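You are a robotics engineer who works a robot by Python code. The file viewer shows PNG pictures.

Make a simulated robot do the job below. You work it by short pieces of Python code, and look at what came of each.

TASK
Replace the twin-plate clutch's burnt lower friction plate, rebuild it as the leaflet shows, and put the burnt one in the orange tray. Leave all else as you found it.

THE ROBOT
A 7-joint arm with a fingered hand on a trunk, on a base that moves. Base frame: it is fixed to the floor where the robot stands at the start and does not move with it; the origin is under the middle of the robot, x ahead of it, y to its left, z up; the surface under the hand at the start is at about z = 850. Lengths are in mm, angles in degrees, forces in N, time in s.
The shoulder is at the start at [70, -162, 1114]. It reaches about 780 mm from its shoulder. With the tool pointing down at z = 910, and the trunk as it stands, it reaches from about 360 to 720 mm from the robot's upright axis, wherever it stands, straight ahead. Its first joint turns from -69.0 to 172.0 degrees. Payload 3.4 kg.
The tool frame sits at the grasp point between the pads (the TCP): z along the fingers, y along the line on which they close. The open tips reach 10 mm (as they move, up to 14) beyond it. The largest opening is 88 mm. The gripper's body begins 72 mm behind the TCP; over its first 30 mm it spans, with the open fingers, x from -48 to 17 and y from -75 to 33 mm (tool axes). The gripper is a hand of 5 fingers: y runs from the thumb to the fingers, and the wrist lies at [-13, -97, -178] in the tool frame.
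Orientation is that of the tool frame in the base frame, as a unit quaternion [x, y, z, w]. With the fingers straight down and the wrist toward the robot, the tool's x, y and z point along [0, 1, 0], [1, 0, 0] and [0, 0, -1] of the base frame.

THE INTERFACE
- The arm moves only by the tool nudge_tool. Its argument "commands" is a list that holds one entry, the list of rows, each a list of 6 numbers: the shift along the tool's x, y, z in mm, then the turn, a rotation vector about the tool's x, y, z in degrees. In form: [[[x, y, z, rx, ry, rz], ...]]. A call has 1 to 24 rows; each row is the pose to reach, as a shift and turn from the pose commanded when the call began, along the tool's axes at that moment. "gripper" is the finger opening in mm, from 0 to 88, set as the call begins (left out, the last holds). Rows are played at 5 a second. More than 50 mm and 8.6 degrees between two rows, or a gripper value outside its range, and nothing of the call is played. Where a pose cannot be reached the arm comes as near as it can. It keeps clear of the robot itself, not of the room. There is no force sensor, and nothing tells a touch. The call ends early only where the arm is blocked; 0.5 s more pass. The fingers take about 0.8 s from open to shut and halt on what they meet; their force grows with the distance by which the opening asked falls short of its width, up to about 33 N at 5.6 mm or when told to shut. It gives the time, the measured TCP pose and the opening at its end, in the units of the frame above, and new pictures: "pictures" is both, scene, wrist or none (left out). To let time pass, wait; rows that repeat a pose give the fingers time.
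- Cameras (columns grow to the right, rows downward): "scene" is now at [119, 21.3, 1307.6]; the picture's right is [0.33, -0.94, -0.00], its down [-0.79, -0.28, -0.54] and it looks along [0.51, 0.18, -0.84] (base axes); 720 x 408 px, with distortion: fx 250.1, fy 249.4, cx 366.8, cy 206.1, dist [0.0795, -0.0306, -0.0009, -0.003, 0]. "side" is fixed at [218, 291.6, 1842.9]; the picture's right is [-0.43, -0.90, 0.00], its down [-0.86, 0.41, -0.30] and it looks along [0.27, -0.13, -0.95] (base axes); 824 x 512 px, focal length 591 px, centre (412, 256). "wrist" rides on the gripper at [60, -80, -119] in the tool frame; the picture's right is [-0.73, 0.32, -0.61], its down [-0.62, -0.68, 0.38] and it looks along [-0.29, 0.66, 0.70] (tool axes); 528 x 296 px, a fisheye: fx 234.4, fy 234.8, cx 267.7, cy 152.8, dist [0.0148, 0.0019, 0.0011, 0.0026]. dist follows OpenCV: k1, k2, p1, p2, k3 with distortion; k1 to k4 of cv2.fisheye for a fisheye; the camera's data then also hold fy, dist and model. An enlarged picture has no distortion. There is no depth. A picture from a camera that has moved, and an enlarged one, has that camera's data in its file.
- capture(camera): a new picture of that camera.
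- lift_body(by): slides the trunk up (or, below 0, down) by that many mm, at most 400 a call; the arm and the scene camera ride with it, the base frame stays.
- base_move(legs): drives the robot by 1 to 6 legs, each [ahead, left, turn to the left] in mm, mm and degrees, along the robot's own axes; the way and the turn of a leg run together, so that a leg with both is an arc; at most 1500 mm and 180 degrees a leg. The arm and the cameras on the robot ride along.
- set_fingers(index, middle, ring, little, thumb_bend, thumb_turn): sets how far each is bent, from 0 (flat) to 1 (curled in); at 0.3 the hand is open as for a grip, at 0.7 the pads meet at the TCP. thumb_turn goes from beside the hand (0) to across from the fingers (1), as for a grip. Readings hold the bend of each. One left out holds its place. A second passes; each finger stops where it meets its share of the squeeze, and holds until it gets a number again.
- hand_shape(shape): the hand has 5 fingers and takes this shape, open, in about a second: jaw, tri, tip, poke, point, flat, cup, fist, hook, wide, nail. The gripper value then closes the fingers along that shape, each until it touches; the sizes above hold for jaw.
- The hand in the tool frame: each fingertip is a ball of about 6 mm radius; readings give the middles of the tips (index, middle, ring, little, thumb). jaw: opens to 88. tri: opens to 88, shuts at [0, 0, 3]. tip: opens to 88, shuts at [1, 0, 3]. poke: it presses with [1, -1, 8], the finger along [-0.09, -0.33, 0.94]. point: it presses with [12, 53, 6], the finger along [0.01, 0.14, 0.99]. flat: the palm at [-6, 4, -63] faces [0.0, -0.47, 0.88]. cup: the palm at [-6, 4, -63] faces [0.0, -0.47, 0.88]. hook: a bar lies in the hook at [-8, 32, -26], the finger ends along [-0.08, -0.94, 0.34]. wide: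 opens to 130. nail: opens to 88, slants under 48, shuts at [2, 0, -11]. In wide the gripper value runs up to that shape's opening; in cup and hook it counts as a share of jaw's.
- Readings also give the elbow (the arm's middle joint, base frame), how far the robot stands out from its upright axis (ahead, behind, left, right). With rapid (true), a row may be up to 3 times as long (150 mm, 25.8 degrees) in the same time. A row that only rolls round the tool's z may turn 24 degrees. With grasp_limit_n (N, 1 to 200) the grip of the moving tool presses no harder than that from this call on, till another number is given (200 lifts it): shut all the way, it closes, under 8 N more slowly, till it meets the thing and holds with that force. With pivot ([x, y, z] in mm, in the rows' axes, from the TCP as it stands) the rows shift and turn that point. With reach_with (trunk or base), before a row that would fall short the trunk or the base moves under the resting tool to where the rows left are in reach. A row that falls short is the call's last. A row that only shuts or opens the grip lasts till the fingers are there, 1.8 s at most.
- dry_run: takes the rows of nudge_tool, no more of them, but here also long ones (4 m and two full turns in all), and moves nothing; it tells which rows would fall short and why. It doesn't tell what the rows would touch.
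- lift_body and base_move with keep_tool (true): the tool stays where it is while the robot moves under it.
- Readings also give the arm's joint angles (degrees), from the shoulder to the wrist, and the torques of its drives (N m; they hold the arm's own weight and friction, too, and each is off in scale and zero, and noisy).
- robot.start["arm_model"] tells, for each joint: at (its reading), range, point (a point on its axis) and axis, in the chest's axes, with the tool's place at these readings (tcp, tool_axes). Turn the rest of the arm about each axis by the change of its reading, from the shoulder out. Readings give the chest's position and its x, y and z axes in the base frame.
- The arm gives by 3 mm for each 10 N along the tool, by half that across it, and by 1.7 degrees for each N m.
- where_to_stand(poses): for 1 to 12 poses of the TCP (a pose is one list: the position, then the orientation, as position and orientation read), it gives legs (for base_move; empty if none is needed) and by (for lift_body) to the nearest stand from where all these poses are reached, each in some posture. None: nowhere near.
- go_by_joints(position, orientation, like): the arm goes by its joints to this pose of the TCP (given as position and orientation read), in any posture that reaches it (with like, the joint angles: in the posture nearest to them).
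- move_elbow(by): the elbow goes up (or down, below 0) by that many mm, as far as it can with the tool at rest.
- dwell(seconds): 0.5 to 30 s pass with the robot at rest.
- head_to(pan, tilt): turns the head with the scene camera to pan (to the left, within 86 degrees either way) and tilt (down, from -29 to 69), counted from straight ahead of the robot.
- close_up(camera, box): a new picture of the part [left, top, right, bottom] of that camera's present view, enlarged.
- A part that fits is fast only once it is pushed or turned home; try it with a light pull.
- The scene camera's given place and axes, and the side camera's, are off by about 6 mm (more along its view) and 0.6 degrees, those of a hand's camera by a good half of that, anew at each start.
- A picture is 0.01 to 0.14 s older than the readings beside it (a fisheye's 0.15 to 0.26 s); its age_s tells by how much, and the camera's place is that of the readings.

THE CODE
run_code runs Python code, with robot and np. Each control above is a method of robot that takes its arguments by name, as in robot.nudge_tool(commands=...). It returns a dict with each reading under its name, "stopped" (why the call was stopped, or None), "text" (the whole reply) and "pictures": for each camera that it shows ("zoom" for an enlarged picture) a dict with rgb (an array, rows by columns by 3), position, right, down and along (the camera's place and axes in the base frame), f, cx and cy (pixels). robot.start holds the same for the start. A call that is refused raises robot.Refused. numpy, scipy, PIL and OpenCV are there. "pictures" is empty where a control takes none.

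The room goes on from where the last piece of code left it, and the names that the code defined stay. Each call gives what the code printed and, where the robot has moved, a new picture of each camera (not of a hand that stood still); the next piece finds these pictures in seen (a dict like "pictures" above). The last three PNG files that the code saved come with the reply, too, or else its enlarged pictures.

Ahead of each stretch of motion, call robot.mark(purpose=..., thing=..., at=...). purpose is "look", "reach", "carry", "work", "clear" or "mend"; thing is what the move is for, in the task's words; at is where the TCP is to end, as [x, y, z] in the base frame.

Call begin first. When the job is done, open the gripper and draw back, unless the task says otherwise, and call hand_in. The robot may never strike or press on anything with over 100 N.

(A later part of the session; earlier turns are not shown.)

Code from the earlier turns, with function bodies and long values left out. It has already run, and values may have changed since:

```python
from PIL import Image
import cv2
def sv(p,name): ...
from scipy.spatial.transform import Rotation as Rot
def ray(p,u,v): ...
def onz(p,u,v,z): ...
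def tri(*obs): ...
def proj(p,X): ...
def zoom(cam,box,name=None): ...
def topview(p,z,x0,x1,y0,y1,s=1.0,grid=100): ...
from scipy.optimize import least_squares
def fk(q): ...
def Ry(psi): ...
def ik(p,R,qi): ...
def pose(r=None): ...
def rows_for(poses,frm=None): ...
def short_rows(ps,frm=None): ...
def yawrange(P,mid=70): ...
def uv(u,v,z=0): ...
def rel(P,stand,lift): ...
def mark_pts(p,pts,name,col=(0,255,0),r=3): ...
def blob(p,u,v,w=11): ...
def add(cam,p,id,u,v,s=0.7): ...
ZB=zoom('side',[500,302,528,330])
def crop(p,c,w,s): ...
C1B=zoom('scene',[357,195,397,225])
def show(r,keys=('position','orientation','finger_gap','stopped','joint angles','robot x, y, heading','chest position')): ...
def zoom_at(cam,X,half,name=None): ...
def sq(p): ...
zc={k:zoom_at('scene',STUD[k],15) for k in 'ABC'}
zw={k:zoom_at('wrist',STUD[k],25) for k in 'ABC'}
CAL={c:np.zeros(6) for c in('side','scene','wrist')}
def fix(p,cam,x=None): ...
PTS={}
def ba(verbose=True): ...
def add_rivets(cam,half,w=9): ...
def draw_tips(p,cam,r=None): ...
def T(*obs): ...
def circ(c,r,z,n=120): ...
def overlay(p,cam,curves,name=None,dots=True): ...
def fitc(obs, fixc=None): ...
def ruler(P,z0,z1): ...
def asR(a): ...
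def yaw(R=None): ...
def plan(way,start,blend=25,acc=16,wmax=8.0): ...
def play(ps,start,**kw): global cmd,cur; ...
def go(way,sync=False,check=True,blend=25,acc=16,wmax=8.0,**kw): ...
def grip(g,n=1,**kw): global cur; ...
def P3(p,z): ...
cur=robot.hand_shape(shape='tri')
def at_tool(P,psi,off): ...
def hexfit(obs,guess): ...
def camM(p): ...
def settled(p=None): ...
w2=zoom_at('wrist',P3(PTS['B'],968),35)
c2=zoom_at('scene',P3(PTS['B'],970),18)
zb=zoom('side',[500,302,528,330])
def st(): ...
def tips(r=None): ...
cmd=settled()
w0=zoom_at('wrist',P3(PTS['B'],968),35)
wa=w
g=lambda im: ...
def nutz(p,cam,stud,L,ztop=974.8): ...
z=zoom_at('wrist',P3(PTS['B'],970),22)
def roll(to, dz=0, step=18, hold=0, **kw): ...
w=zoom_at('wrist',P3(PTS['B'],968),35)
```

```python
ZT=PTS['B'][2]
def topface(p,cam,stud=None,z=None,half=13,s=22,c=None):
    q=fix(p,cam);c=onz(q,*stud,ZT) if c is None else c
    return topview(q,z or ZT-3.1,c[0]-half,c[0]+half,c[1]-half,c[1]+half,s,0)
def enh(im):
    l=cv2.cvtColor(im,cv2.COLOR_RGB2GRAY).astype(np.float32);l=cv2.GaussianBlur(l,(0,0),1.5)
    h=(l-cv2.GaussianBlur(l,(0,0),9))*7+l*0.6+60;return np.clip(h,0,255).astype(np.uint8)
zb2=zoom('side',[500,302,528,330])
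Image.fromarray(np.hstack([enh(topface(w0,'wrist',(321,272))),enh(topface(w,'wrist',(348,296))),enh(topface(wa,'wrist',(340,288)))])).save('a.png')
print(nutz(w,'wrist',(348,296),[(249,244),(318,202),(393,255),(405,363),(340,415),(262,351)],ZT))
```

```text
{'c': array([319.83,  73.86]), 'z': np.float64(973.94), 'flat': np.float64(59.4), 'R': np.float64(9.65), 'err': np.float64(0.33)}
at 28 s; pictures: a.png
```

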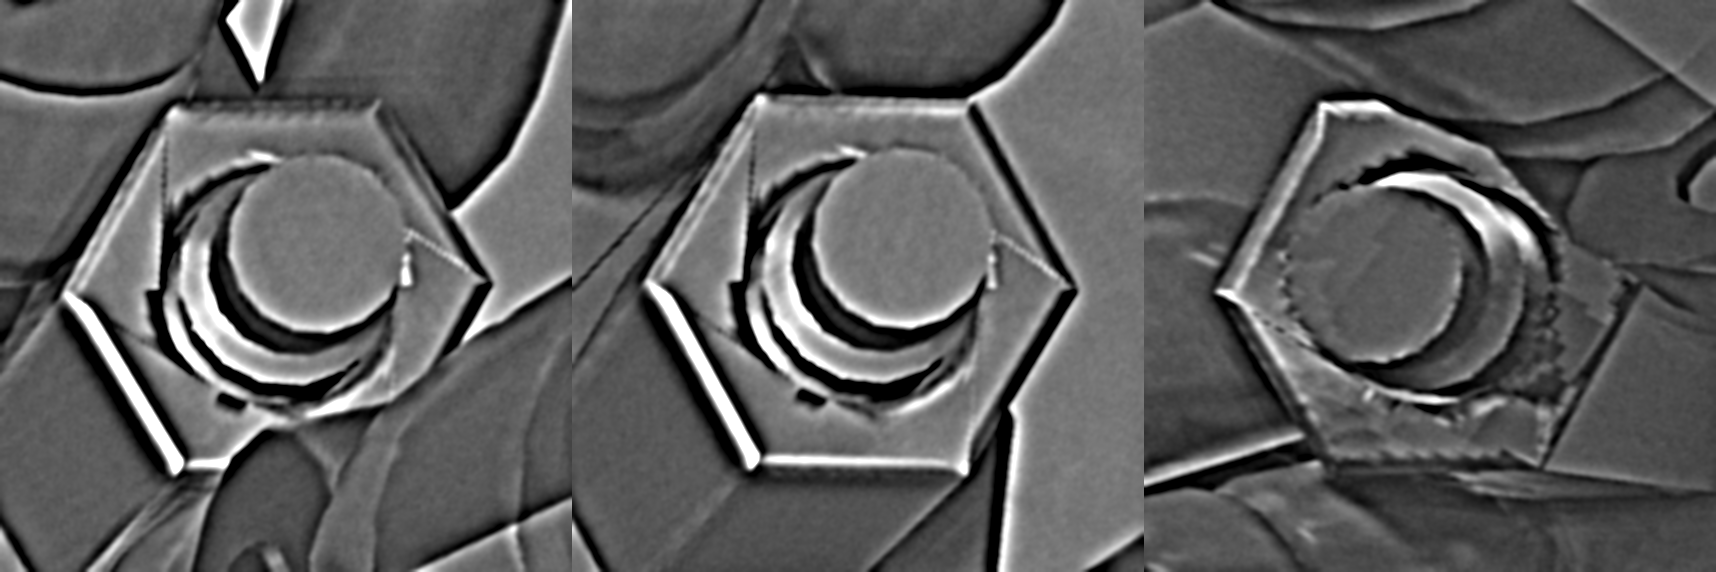

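```python
print(nutz(zw['B'],'wrist',(812-528,269),[(773-528,208),(838-528,209),(868-528,271),(835-528,335),(768-528,335),(736-528,272)],ZT))
print(nutz(C1B,'scene',(160+203,188),[(160+a-400,b) for a,b in [(560,136),(644,141),(685,205),(640,266),(551,262),(513,199)]],ZT))
print(nutz(zc['B'],'scene',(154+622-411,199),[(154+a-411,b) for a,b in [(596,159),(660,179),(680,232),(636,263),(571,243),(552,191)]],ZT))
print(nutz(c2,'scene',(380,180),[(374,148),(421,171),(424,214),(376,233),(328,208),(327,165)],ZT))
Image.fromarray(np.hstack([enh(topface(ZB,'side',c=PTS['B'])),enh(topface(zb,'side',c=PTS['B'])),enh(topface(zw['B'],'wrist',(812-528,269)))])).save('a.png')
```

```text
{'c': array([319.95,  74.99]), 'z': np.float64(974.06), 'flat': np.float64(15.6), 'R': np.float64(9.67), 'err': np.float64(0.18)}
{'c': array([320.35,  74.8 ]), 'z': np.float64(973.91), 'flat': np.float64(15.6), 'R': np.float64(9.68), 'err': np.float64(0.58)}
{'c': array([320.02,  75.15]), 'z': np.float64(973.52), 'flat': np.float64(14.0), 'R': np.float64(9.9), 'err': np.float64(0.24)}
{'c': array([320.08,  74.94]), 'z': np.float64(973.64), 'flat': np.float64(0.0), 'R': np.float64(9.85), 'err': np.float64(0.59)}
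at 28 s; pictures: a.png
```

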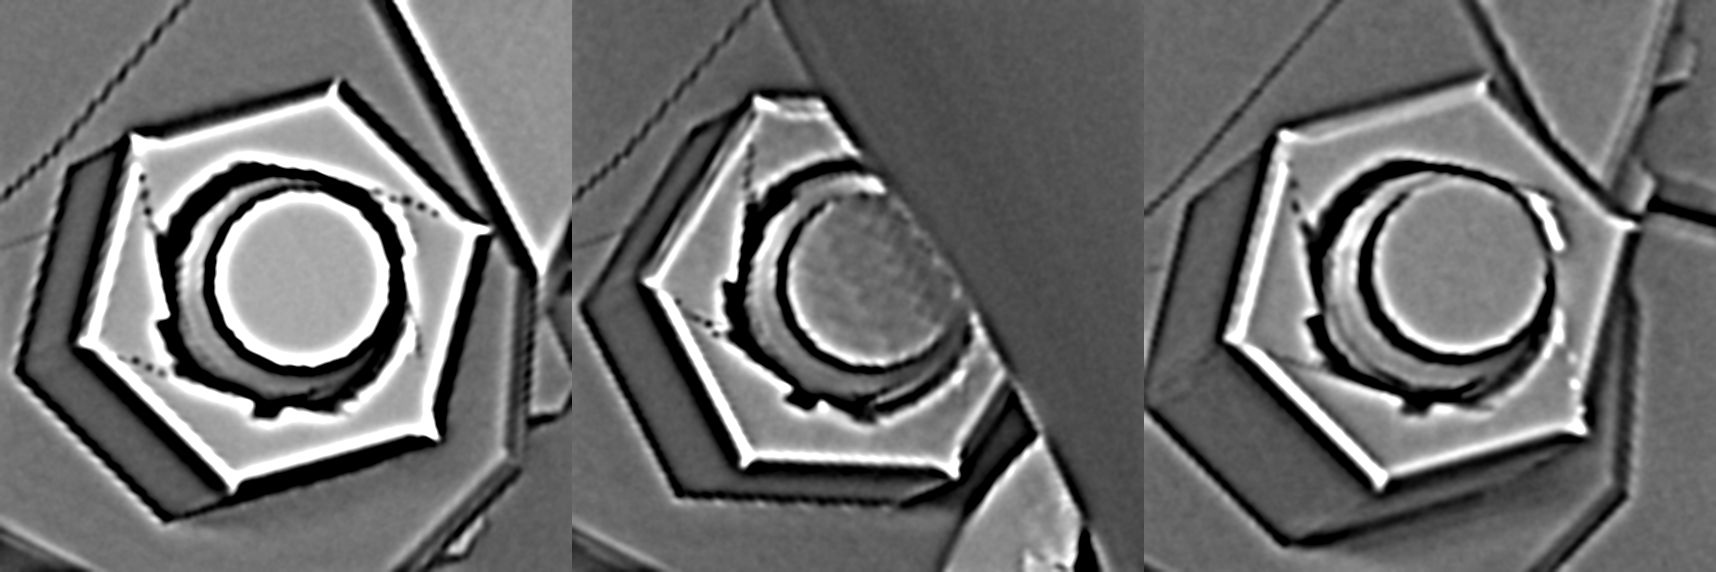

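```python
add('wrist',w,'B',348,296,6)
NOFF=[0,0,0]
robot.mark(purpose='work',thing='near right cover nut',at=P3(PTS['B'],972).tolist())
go([(P3(PTS['B'],972),-1,3)],gripper=0,grasp_limit_n=8)
grip(0,2)
wb=zoom_at('wrist',P3(PTS['B'],970),30)
roll(89,dz=0.5,step=8);print(cur['fingertips'])
w=zoom_at('wrist',P3(PTS['B'],970),30)
Image.fromarray(g(np.hstack([wb['rgb'],w['rgb']]))).save('a.png')
```

```text
t 29.1 tcp [319.8   74.2  972.04] yaw -1.2 tilt [ 0.01 -0.04] err [-0.37 -0.88  0.04] (end [-1.18 -0.88  0.6 ] ) gap 15.4 q [106.9, 82.6, -122.2, 134.2, 51.3, -51.3, 52.6] tq [5.77, -3.78, 5.09, 0.07, -0.02, 0.23, -0.01]
t 30.1 tcp [320.09  74.42 971.99] yaw -1.1 tilt [ 0.03 -0.06] err [-0.09 -0.67 -0.01] (end [-0.88 -0.78  0.5 ] ) gap 11.7 q [106.9, 82.6, -122.2, 134.2, 51.2, -51.3, 52.7] tq [5.31, -2.96, 4.73, 0.75, -0.03, 0.15, 0.0]
tips [[6.8, 11.3, 4.7], [-7.3, 13.7, 3.4], [-20.5, -6.1, -50.8], [-30.1, -6.7, -55.3], [-0.5, -13.0, 1.9]]
t 33.1 tcp [318.29  74.81 972.43] yaw 89.0 tilt [-0.06  0.24] err [-1.89 -0.27 -0.07] (end [-3.38 -0.28 -0.6 ] ) gap 10.8 q [98.2, 69.0, -112.6, 99.3, 129.0, -67.8, -85.9] tq [9.38, -3.37, 7.1, -0.58, 0.76, 1.08, -0.2]
[[7.8, 8.4, 3.4], [-7.8, 12.2, 3.6], [-20.8, -4.0, -55.0], [-32.1, -5.3, -59.0], [-0.5, -13.0, 1.9]]
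at 33 s; pictures: scene, wrist, side, a.png
```

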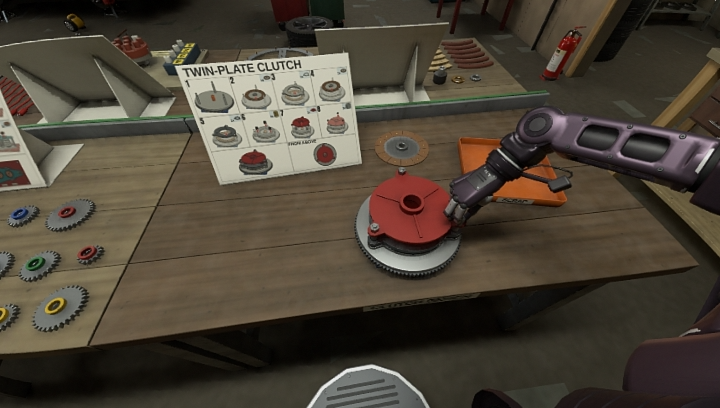

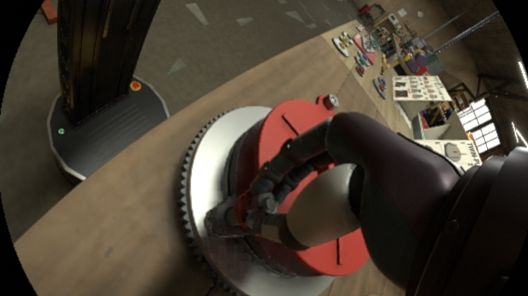

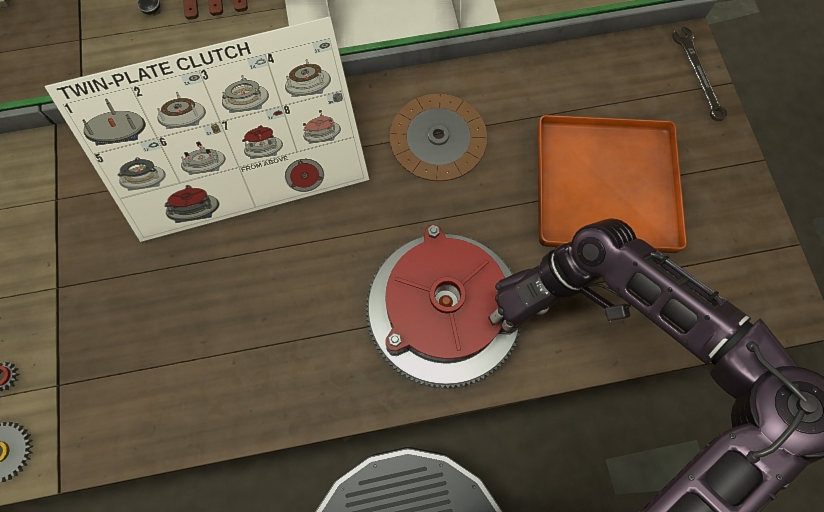

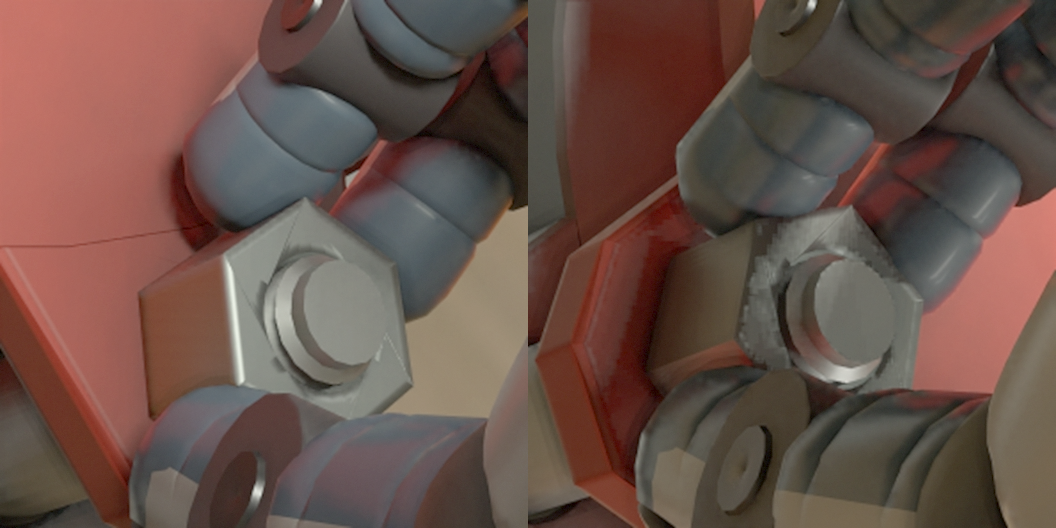

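```python
print(nutz(wb,'wrist',(342,311),[(226,256),(305,197),(397,266),(411,383),(241,384)],ZT))
print(nutz(w,'wrist',(855-528,312),[(757-528,228),(850-528,205),(922-528,296),(739-528,337)],ZT))
c=zoom_at('scene',P3(PTS['B'],972),15);zb=zoom('side',[500,302,528,330]);sv(c,'b.png')
Image.fromarray(np.hstack([enh(topface(wb,'wrist',(342,311))),enh(g(topface(w,'wrist',(855-528,312))))])).save('a.png')
```

```text
{'c': array([319.57,  73.94]), 'z': np.float64(974.02), 'flat': np.float64(1.2), 'R': np.float64(9.59), 'err': np.float64(0.34)}
{'c': array([320.54,  73.83]), 'z': np.float64(974.19), 'flat': np.float64(12.9), 'R': np.float64(9.54), 'err': np.float64(0.41)}
at 33 s; pictures: b.png, a.png
```

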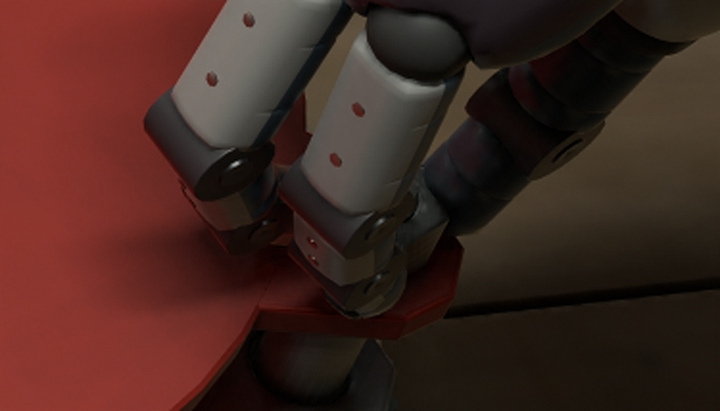

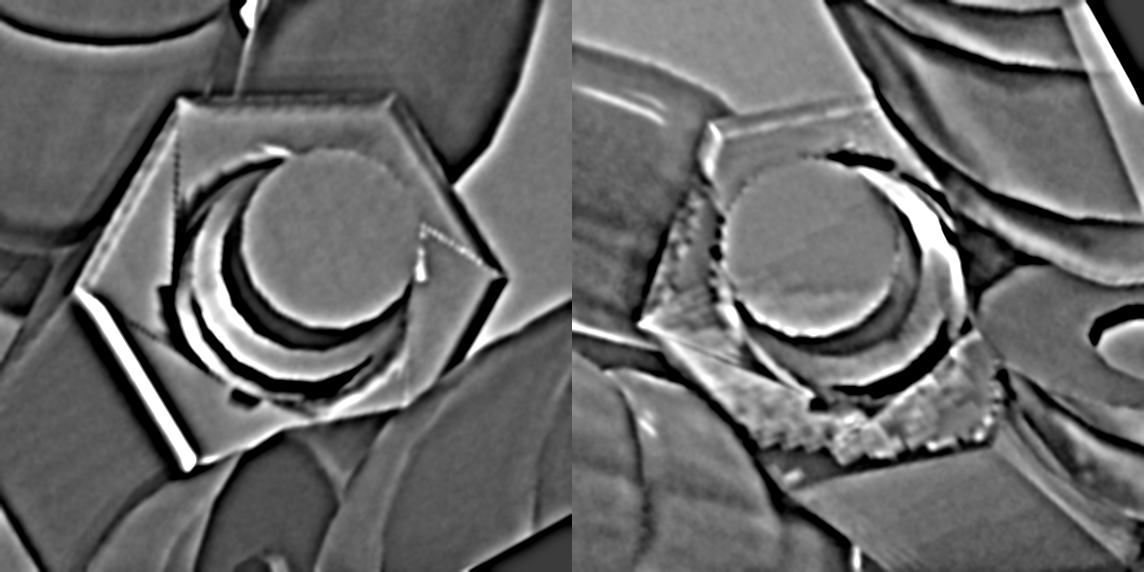

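```python
roll(134,dz=0.3,step=10);print(cur['fingertips'])
wp=w
w=zoom_at('wrist',P3(PTS['B'],970),30)
Image.fromarray(g(np.hstack([wp['rgb'],w['rgb']]))).save('a.png')
```

```text
t 34.7 tcp [318.45  73.37 974.08] yaw 133.6 tilt [-0.15  0.04] err [-1.73 -1.72  1.28] (end [ 0.02 -1.68  0.4 ] ) gap 11.2 q [113.4, 47.9, -140.0, 89.1, 140.9, -80.8, -129.6] tq [11.49, -5.51, 6.58, -0.98, 1.6, 0.59, -0.22]
[[8.1, 9.6, 2.6], [-7.8, 12.2, 3.6], [-20.8, -4.0, -55.0], [-32.1, -5.3, -59.0], [0.0, -12.0, 2.9]]
at 35 s; pictures: scene, wrist, side, a.png
```

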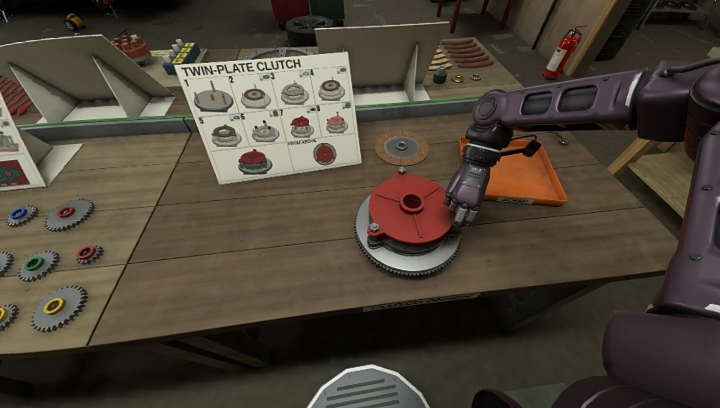

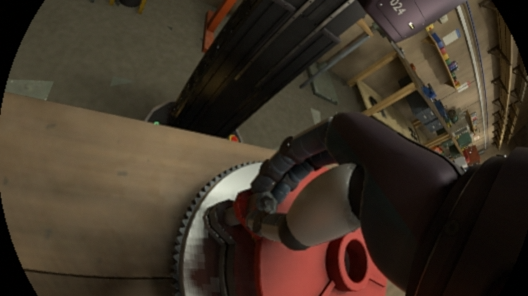

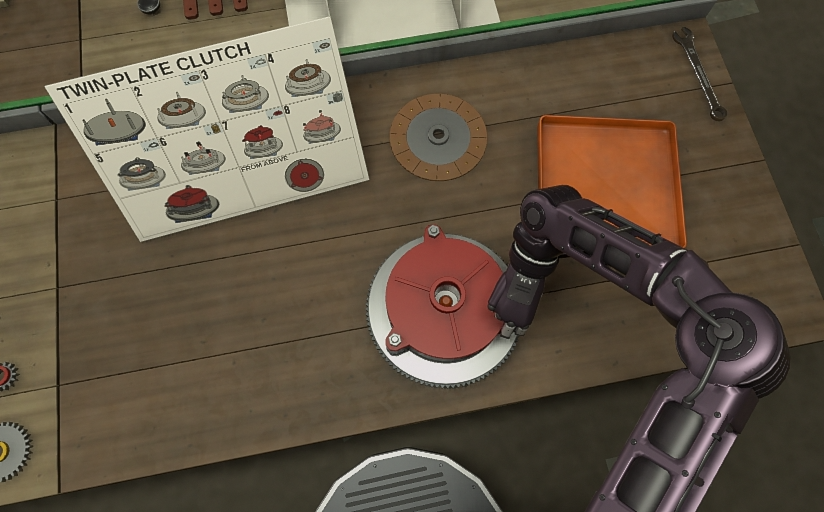

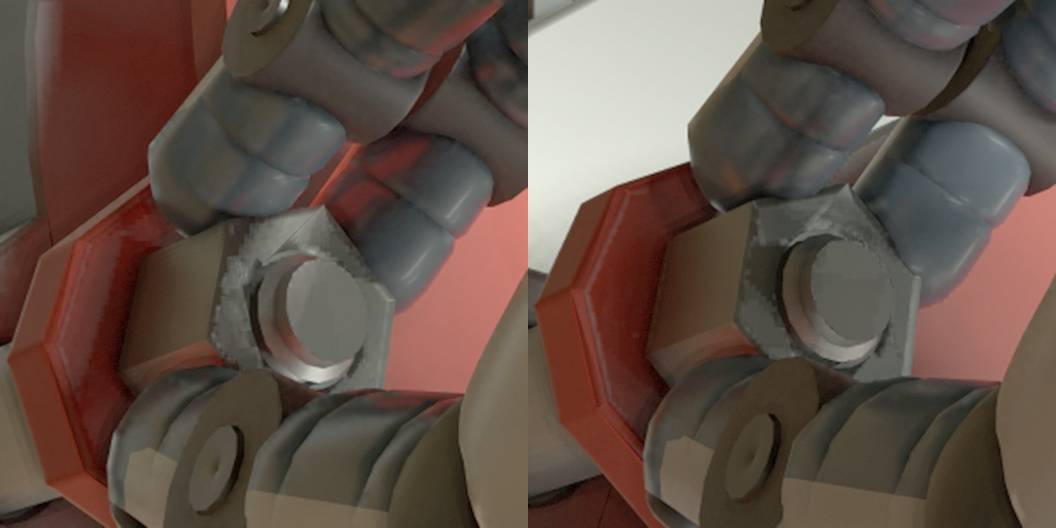

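```python
print(nutz(w,'wrist',(851-528,289),[(752-528,202),(847-528,185),(920-528,277),(735-528,315)],ZT))
roll(-33,hold=1,step=22,gripper=30)
w=zoom_at('wrist',P3(PTS['B'],970),30);c=zoom_at('scene',P3(PTS['B'],972),12);zb=zoom('side',[500,302,528,330])
sv(w,'a.png');sv(c,'b.png');sv(zb,'c.png')
```

```text
{'c': array([319.39,  74.88]), 'z': np.float64(974.08), 'flat': np.float64(56.9), 'R': np.float64(9.7), 'err': np.float64(0.27)}
t 38.1 tcp [319.55  74.4  972.02] yaw -33.2 tilt [ 0.1  -0.11] err [-0.63 -0.68 -0.78] (end [-0.08  1.42 -0.8 ] ) gap 29.1 q [100.5, 72.8, -117.6, 139.2, 40.4, -77.1, 95.5] tq [7.24, -2.78, 4.87, 0.56, -0.27, -0.14, -0.03]
at 38 s; pictures: scene, wrist, side, a.png, b.png, c.png
```

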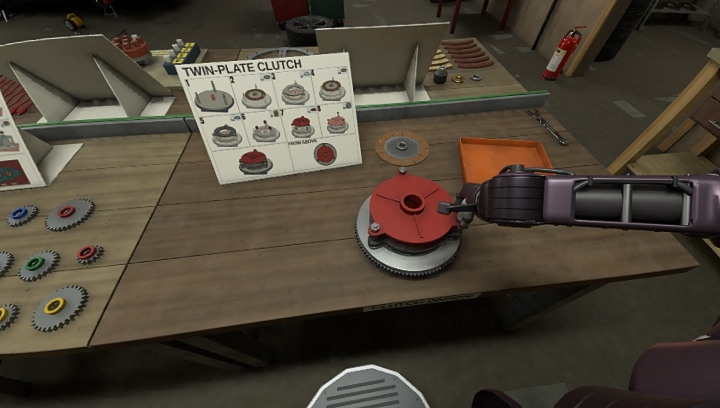

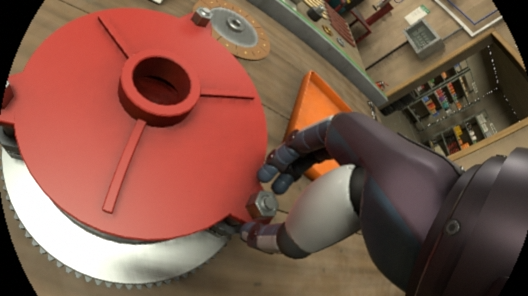

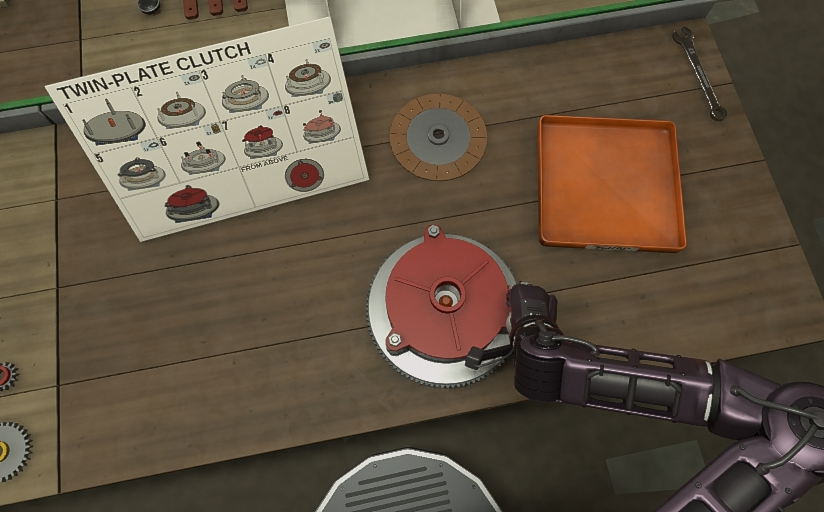

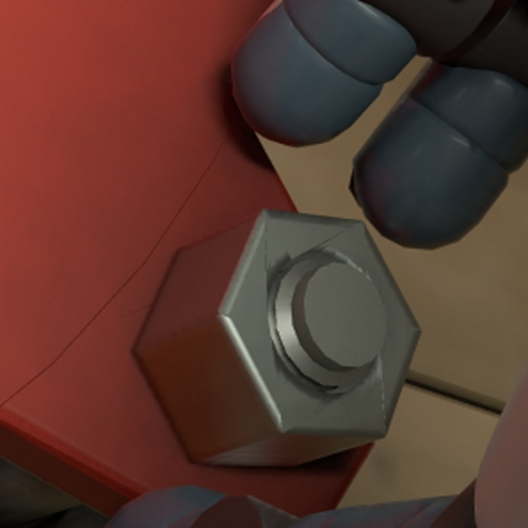

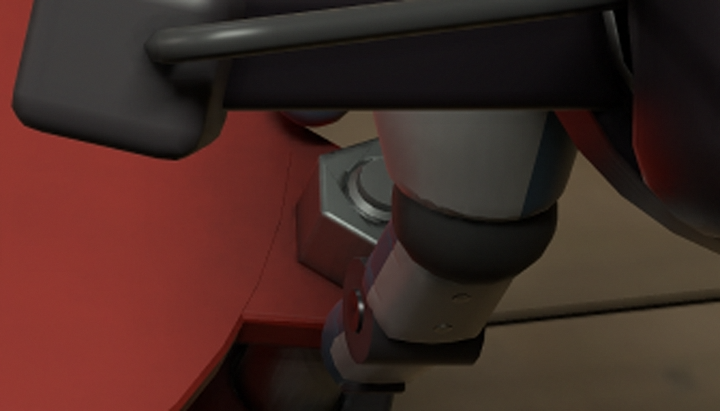

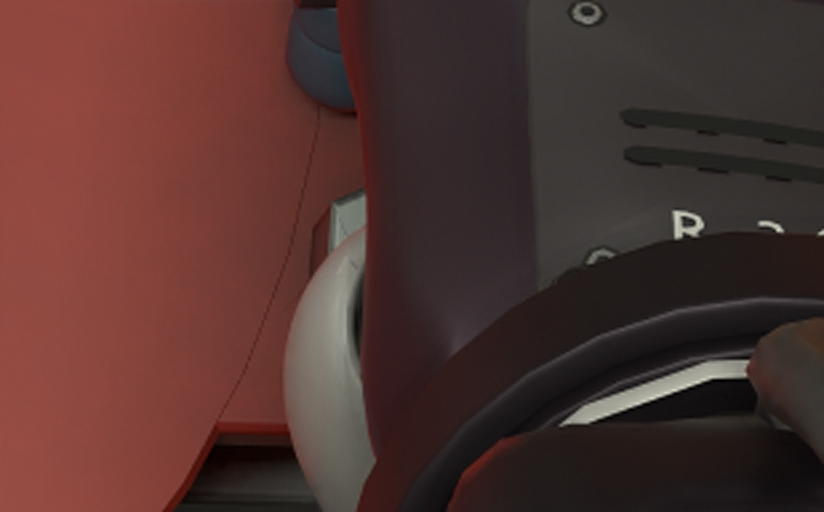

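```python
print(nutz(w,'wrist',(345,317),[(263,209),(363,221),(421,331),(386,438),(281,431),(219,315)],ZT))
add('wrist',w,'B',345,317,6)
Image.fromarray(np.hstack([enh(topface(wb,'wrist',(342,311))),enh(topface(w,'wrist',(345,317)))])).save('a.png')
print(short_rows([(cmd[0],Ry(a)) for a in range(-35,-90,-5)],cmd))
```

```text
{'c': array([318.39,  74.04]), 'z': np.float64(974.17), 'flat': np.float64(56.7), 'R': np.float64(9.82), 'err': np.float64(0.34)}
([10, 11], 'would fall short: row 10, 11 (row 10: joint 3, 6 at its end (1 is at the shoulder); short by 3.0 mm and 4.0 degrees; another posture of the arm reaches the last pose; with reach_with the robot looks for a place from which the rows are in reach)\nfingertips at the last pose, as now bent (base frame): [[328.0, 55.0, 969.0], [313.0, 54.0, 969.0], [298.0, 80.0, 1018.0], [289.0, 80.0, 1024.0], [318.0, 96.0, 969.0]]')
at 38 s; pictures: scene, wrist, side, a.png
```

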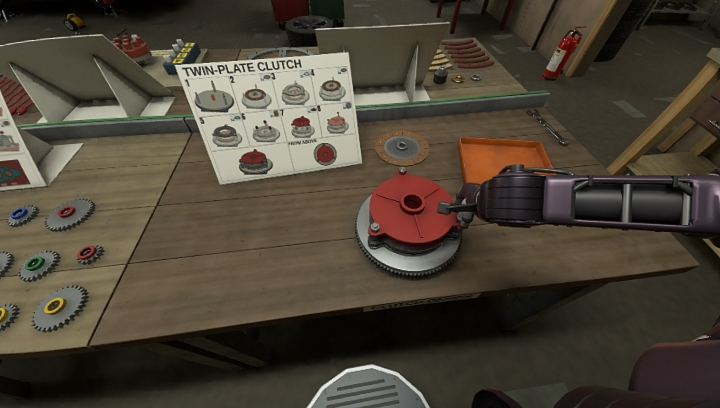

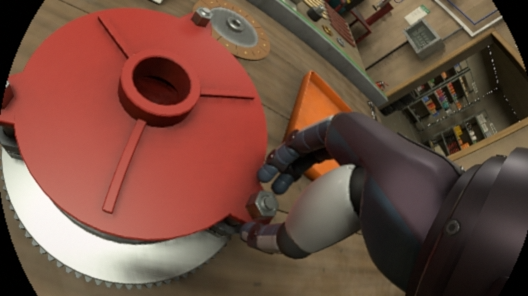

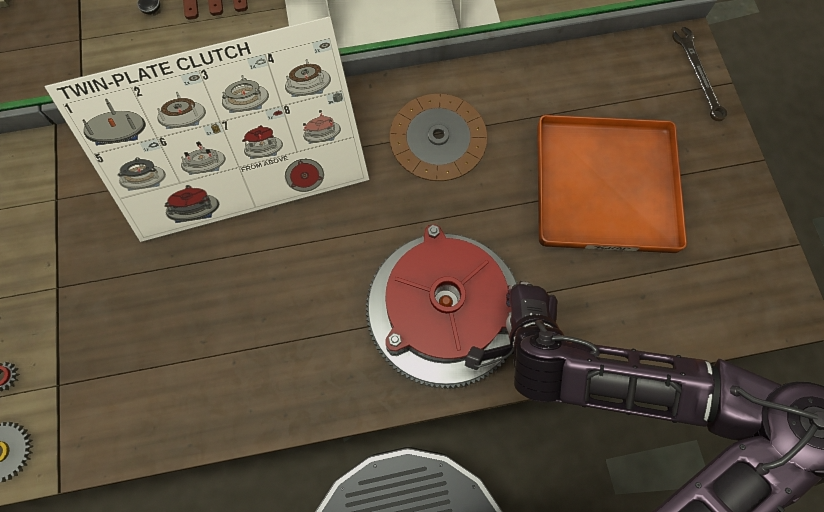

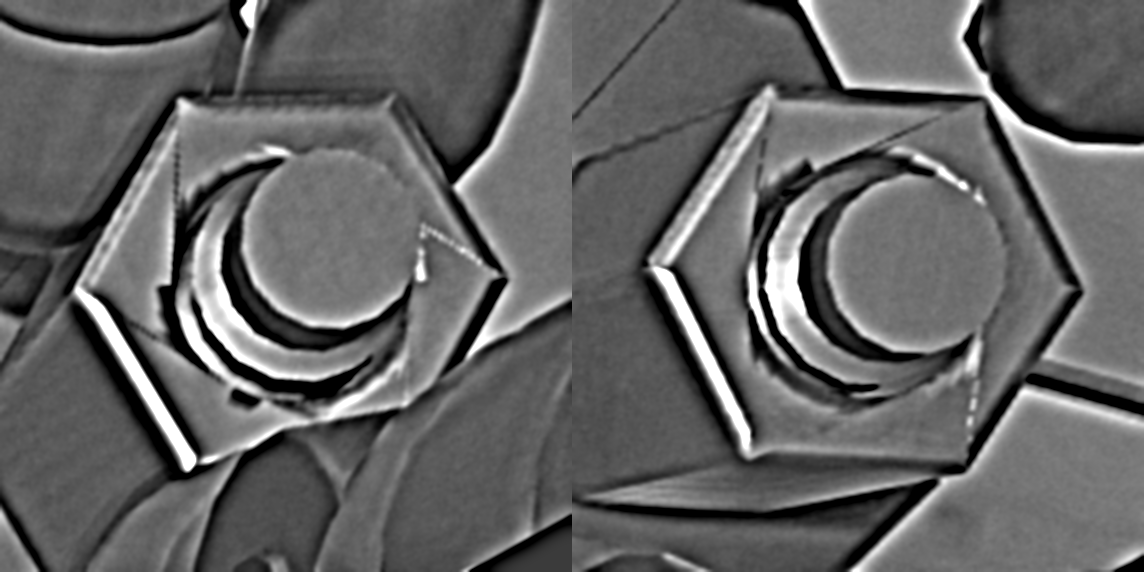

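```python
roll(-63,dz=971.8-cmd[0][2],step=20)
grip(0,2,grasp_limit_n=8)
wp=zoom_at('wrist',P3(PTS['B'],970),30)
roll(32,dz=3.0,step=10);print(cur['fingertips'])
w=zoom_at('wrist',P3(PTS['B'],970),30)
Image.fromarray(g(np.hstack([wp['rgb'],w['rgb']]))).save('a.png')
```

```text
t 40.0 tcp [320.69  76.38 970.4 ] yaw -63.2 tilt [ 0.39 -0.14] err [ 0.51  1.3  -1.4 ] (end [-0.28  0.82 -0.3 ] ) gap 29.1 q [122.4, 48.8, -145.9, 136.1, 54.4, -80.9, 140.1] tq [8.44, -4.03, 4.08, -0.25, -0.18, -0.41, 0.0]
t 41.1 tcp [320.56  77.34 971.27] yaw -63.1 tilt [ 0.28 -0.05] err [ 0.38  2.26 -0.53] (end [-1.98  2.52 -2.6 ] ) gap 16.1 q [122.4, 48.8, -145.9, 136.2, 54.4, -80.8, 140.0] tq [9.44, -3.32, 4.34, -1.36, -0.61, -0.62, 0.08]
tips [[7.6, 12.0, 2.6], [-7.6, 14.2, 1.7], [-20.7, -6.0, -48.3], [-30.3, -7.0, -52.6], [-2.5, -13.2, 2.1]]
t 44.2 tcp [319.22  74.79 972.88] yaw 31.9 tilt [ 0.21 -0.25] err [-0.95 -0.3  -1.92] (end [-2.38 -0.68 -2.7 ] ) gap 10.6 q [112.1, 83.1, -125.8, 122.9, 89.8, -40.3, -9.1] tq [7.18, -5.11, 7.22, -0.91, -0.06, 1.28, -0.11]
[[6.9, 8.6, 1.5], [-7.5, 11.0, 3.8], [-21.5, -3.6, -54.8], [-30.1, -5.0, -59.5], [1.1, -9.8, 2.2]]
at 44 s; pictures: scene, wrist, side, a.png
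```

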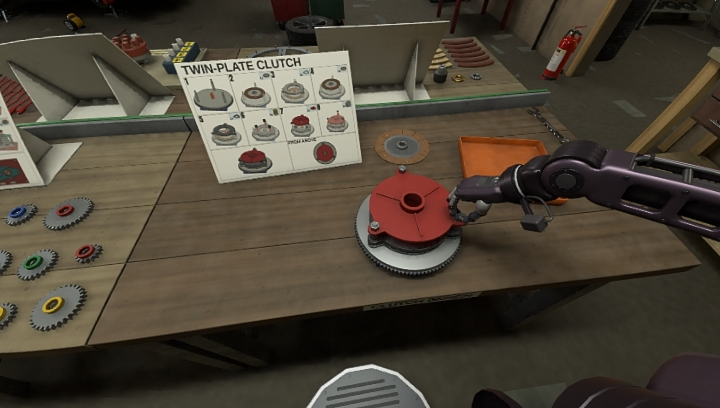

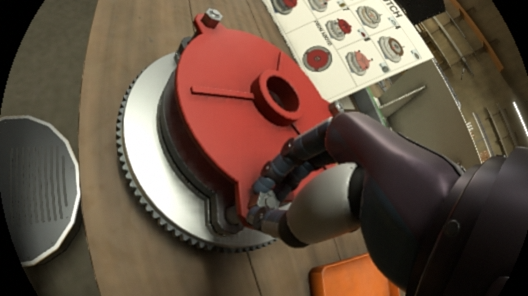

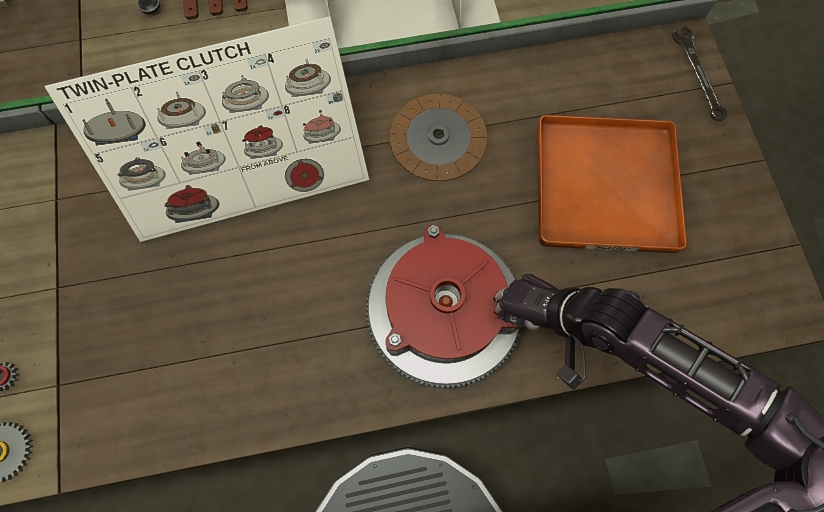

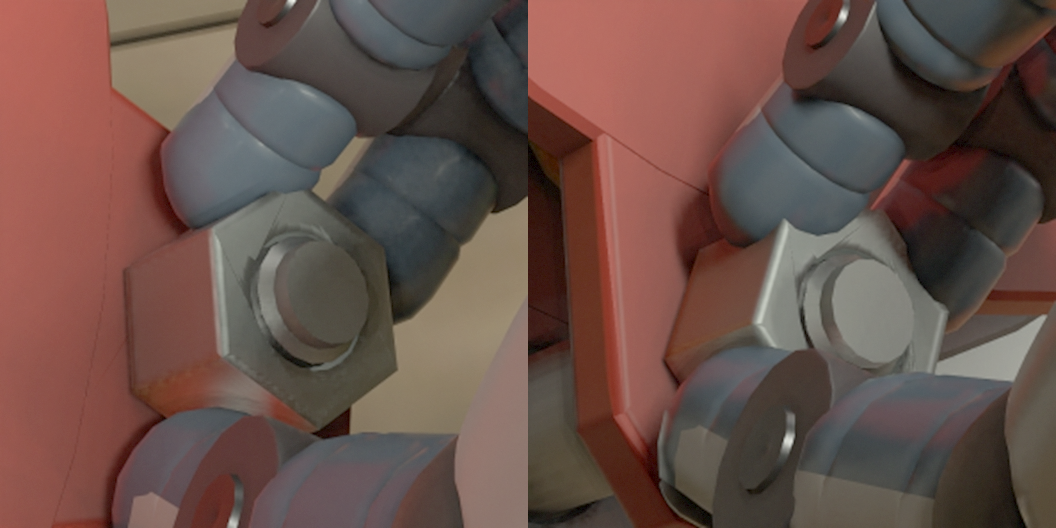

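```python
print(nutz(wp,'wrist',(321,291),[(212,226),(311,190),(384,245),(397,369),(316,430),(222,357)],ZT))
print(nutz(w,'wrist',(874-528,311),[(785-528,220),(878-528,209),(947-528,310),(755-528,324)],ZT))
roll(134,dz=0,step=12);print(cur['fingertips'])
w=zoom_at('wrist',P3(PTS['B'],970),30)
Image.fromarray(g(w['rgb'])).save('a.png')
```

```text
{'c': array([321.29,  75.48]), 'z': np.float64(974.96), 'flat': np.float64(55.0), 'R': np.float64(9.69), 'err': np.float64(1.47)}
{'c': array([320.93,  73.49]), 'z': np.float64(974.25), 'flat': np.float64(10.0), 'R': np.float64(9.66), 'err': np.float64(0.29)}
t 46.7 tcp [321.05  72.83 974.14] yaw 133.7 tilt [0.31 0.13] err [ 0.87 -2.25 -0.66] (end [ 0.62 -1.48 -1.4 ] ) gap 10.8 q [114.1, 47.7, -140.8, 89.1, 141.5, -80.6, -130.2] tq [11.03, -4.8, 5.91, -0.74, 1.15, 0.11, -0.13]
[[8.1, 9.7, 3.0], [-8.0, 12.7, 2.0], [-21.5, -3.6, -54.8], [-30.1, -5.0, -59.5], [0.1, -9.5, 2.3]]
at 47 s; pictures: scene, wrist, side, a.png
```

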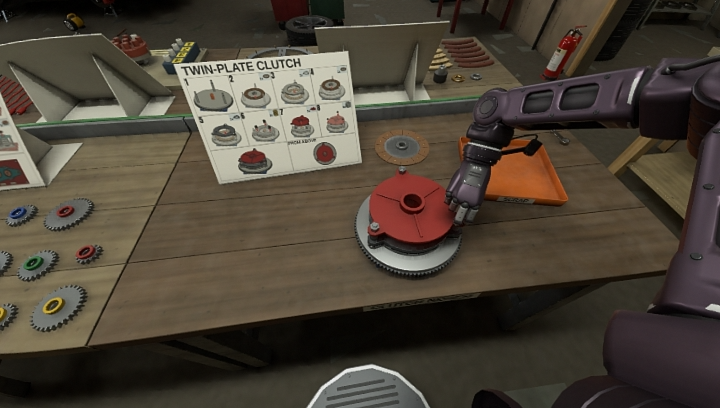

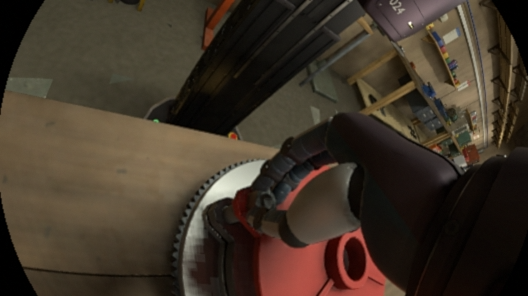

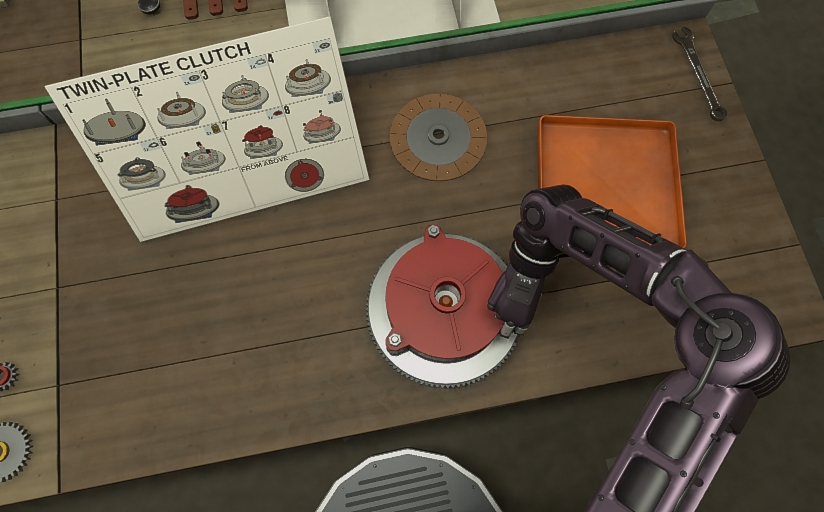

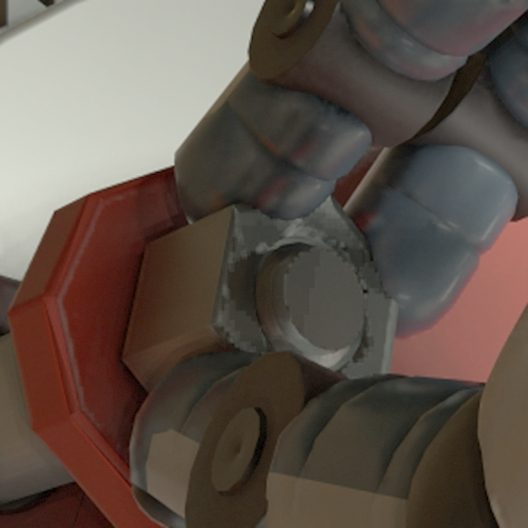

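```python
print(nutz(w,'wrist',(324,296),[(234,205),(331,195),(396,297),(216,321)],ZT))
z=zoom_at('wrist',P3(PTS['B'],972),15)
Image.fromarray(cv2.resize(g(z['rgb']),None,fx=1.5,fy=1.5,interpolation=cv2.INTER_CUBIC)).save('a.png')
p=zoom('side',[75,92,115,128],'b.png');p=zoom('side',[318,88,348,108],'c.png')
```

```text
{'c': array([320.34,  74.19]), 'z': np.float64(974.54), 'flat': np.float64(53.7), 'R': np.float64(9.41), 'err': np.float64(0.52)}
at 47 s; pictures: a.png, b.png, c.png
```

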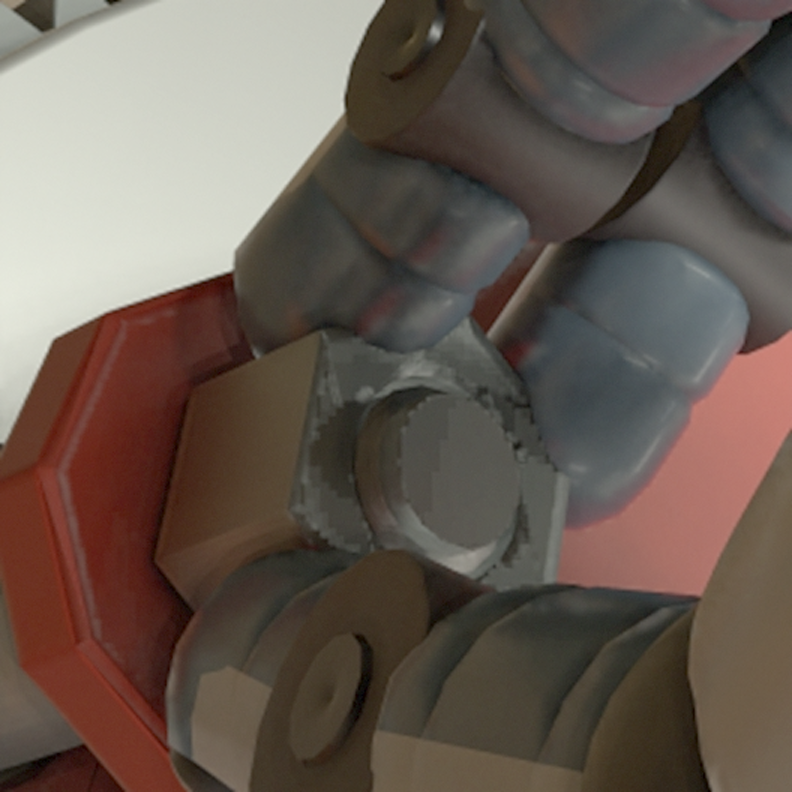

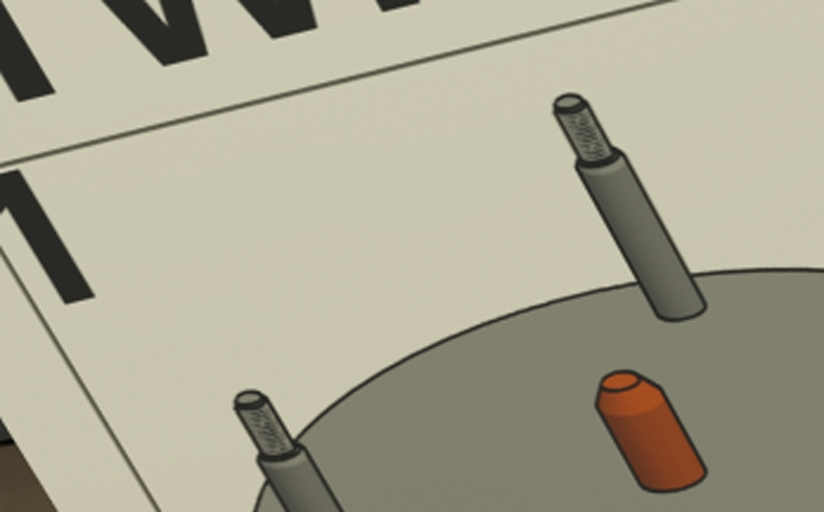

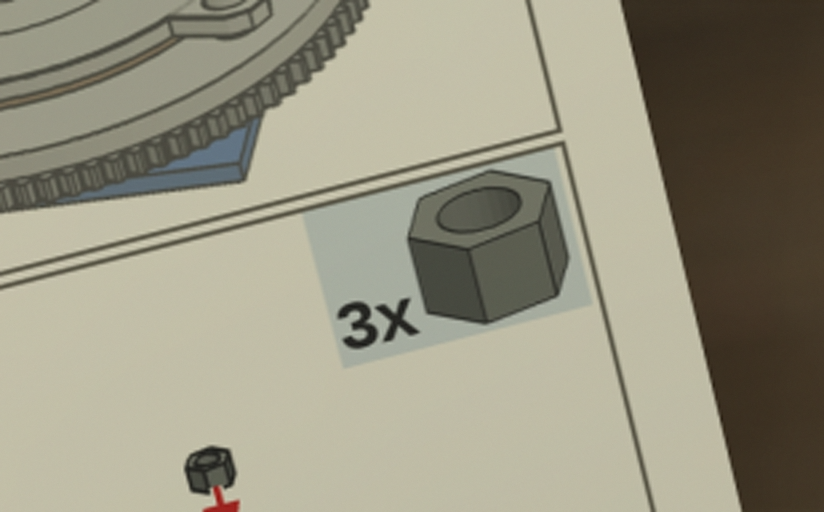

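```python
roll(-50,dz=972-cmd[0][2],hold=1,step=22,gripper=28)
w=zoom_at('wrist',P3(PTS['B'],972),22)
Image.fromarray(cv2.resize(w['rgb'],None,fx=2,fy=2,interpolation=cv2.INTER_CUBIC)).save('a.png')
```

```text
DRY would fall short: row 11 (row 11: joint 3, 6 at its end (1 is at the shoulder); short by 2.0 mm and 163.0 degrees; another posture of the arm reaches the last pose; with reach_with the robot looks for a place from which the rows are in reach)
fingertips at the last pose, as now bent (base frame): [[332.0, 73.0, 968.0], [321.0, 61.0, 969.0], [300.0, 64.0, 1026.0], [293.0, 59.0, 1031.0], [313.0, 83.0, 969.0]]
Traceback (most recent call last):
  File "code39", line 2, in <module>
    roll(-50,dz=972-cmd[0][2],hold=1,step=22,gripper=28)
    ~~~~^^^^^^^^^^^^^^^^^^^^^^^^^^^^^^^^^^^^^^^^^^^^^^^^
  File "code28", line 11, in roll
    if sh: print('DRY',t);raise RuntimeError('unreachable')
                          ^^^^^^^^^^^^^^^^^^^^^^^^^^^^^^^^^
RuntimeError: unreachable
at 47 s; pictures: scene, wrist, side
```

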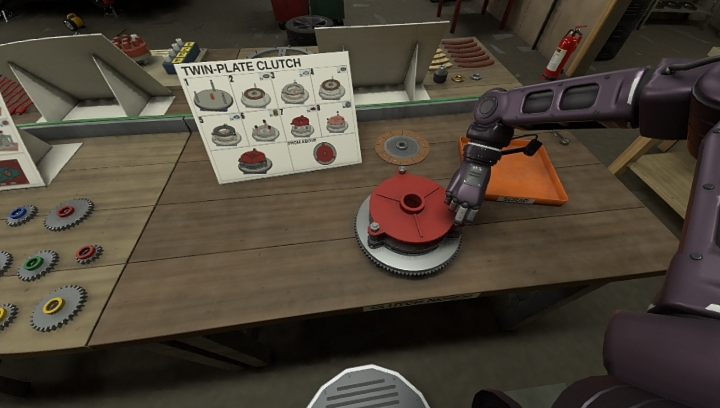

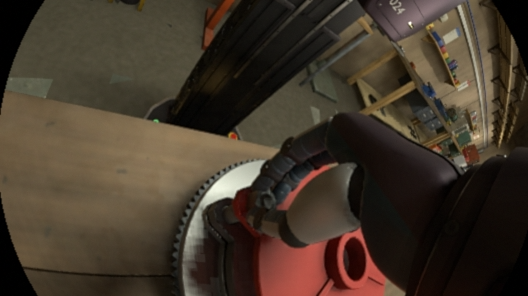

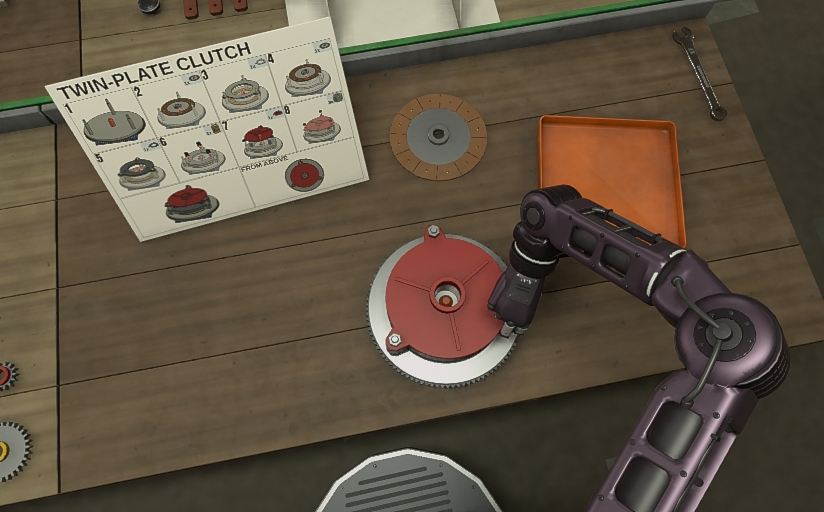

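```python
def rows_for(poses,frm=None):
    p0,Rc=frm or pose();out=[];prev=np.zeros(3)
    for p,R in poses:
        rv=np.degrees(Rot.from_matrix(Rc.T@R).as_rotvec());n=np.linalg.norm(rv)
        if n>90:
            alt=rv*(n-360)/n
            if np.linalg.norm(alt-prev)<np.linalg.norm(rv-prev): rv=alt
        prev=rv;out.append([float(v) for v in np.r_[Rc.T@(np.array(p)-p0),rv]])
    return out
roll(-50,dz=972-cmd[0][2],hold=1,step=22,gripper=28)
w=zoom_at('wrist',P3(PTS['B'],972),22)
Image.fromarray(cv2.resize(w['rgb'],None,fx=2,fy=2,interpolation=cv2.INTER_CUBIC)).save('a.png')
```

```text
t 50.1 tcp [320.42  73.86 970.69] yaw -50.2 tilt [ 0.08 -0.  ] err [ 0.25 -1.23 -1.31] (end [-2.58  1.42 -0.9 ] ) gap 28.6 q [117.8, 59.0, -139.7, 138.2, 45.8, -80.6, 123.2] tq [7.67, -4.05, 4.34, -0.13, -0.41, -0.3, -0.02]
at 50 s; pictures: scene, wrist, side, a.png
```

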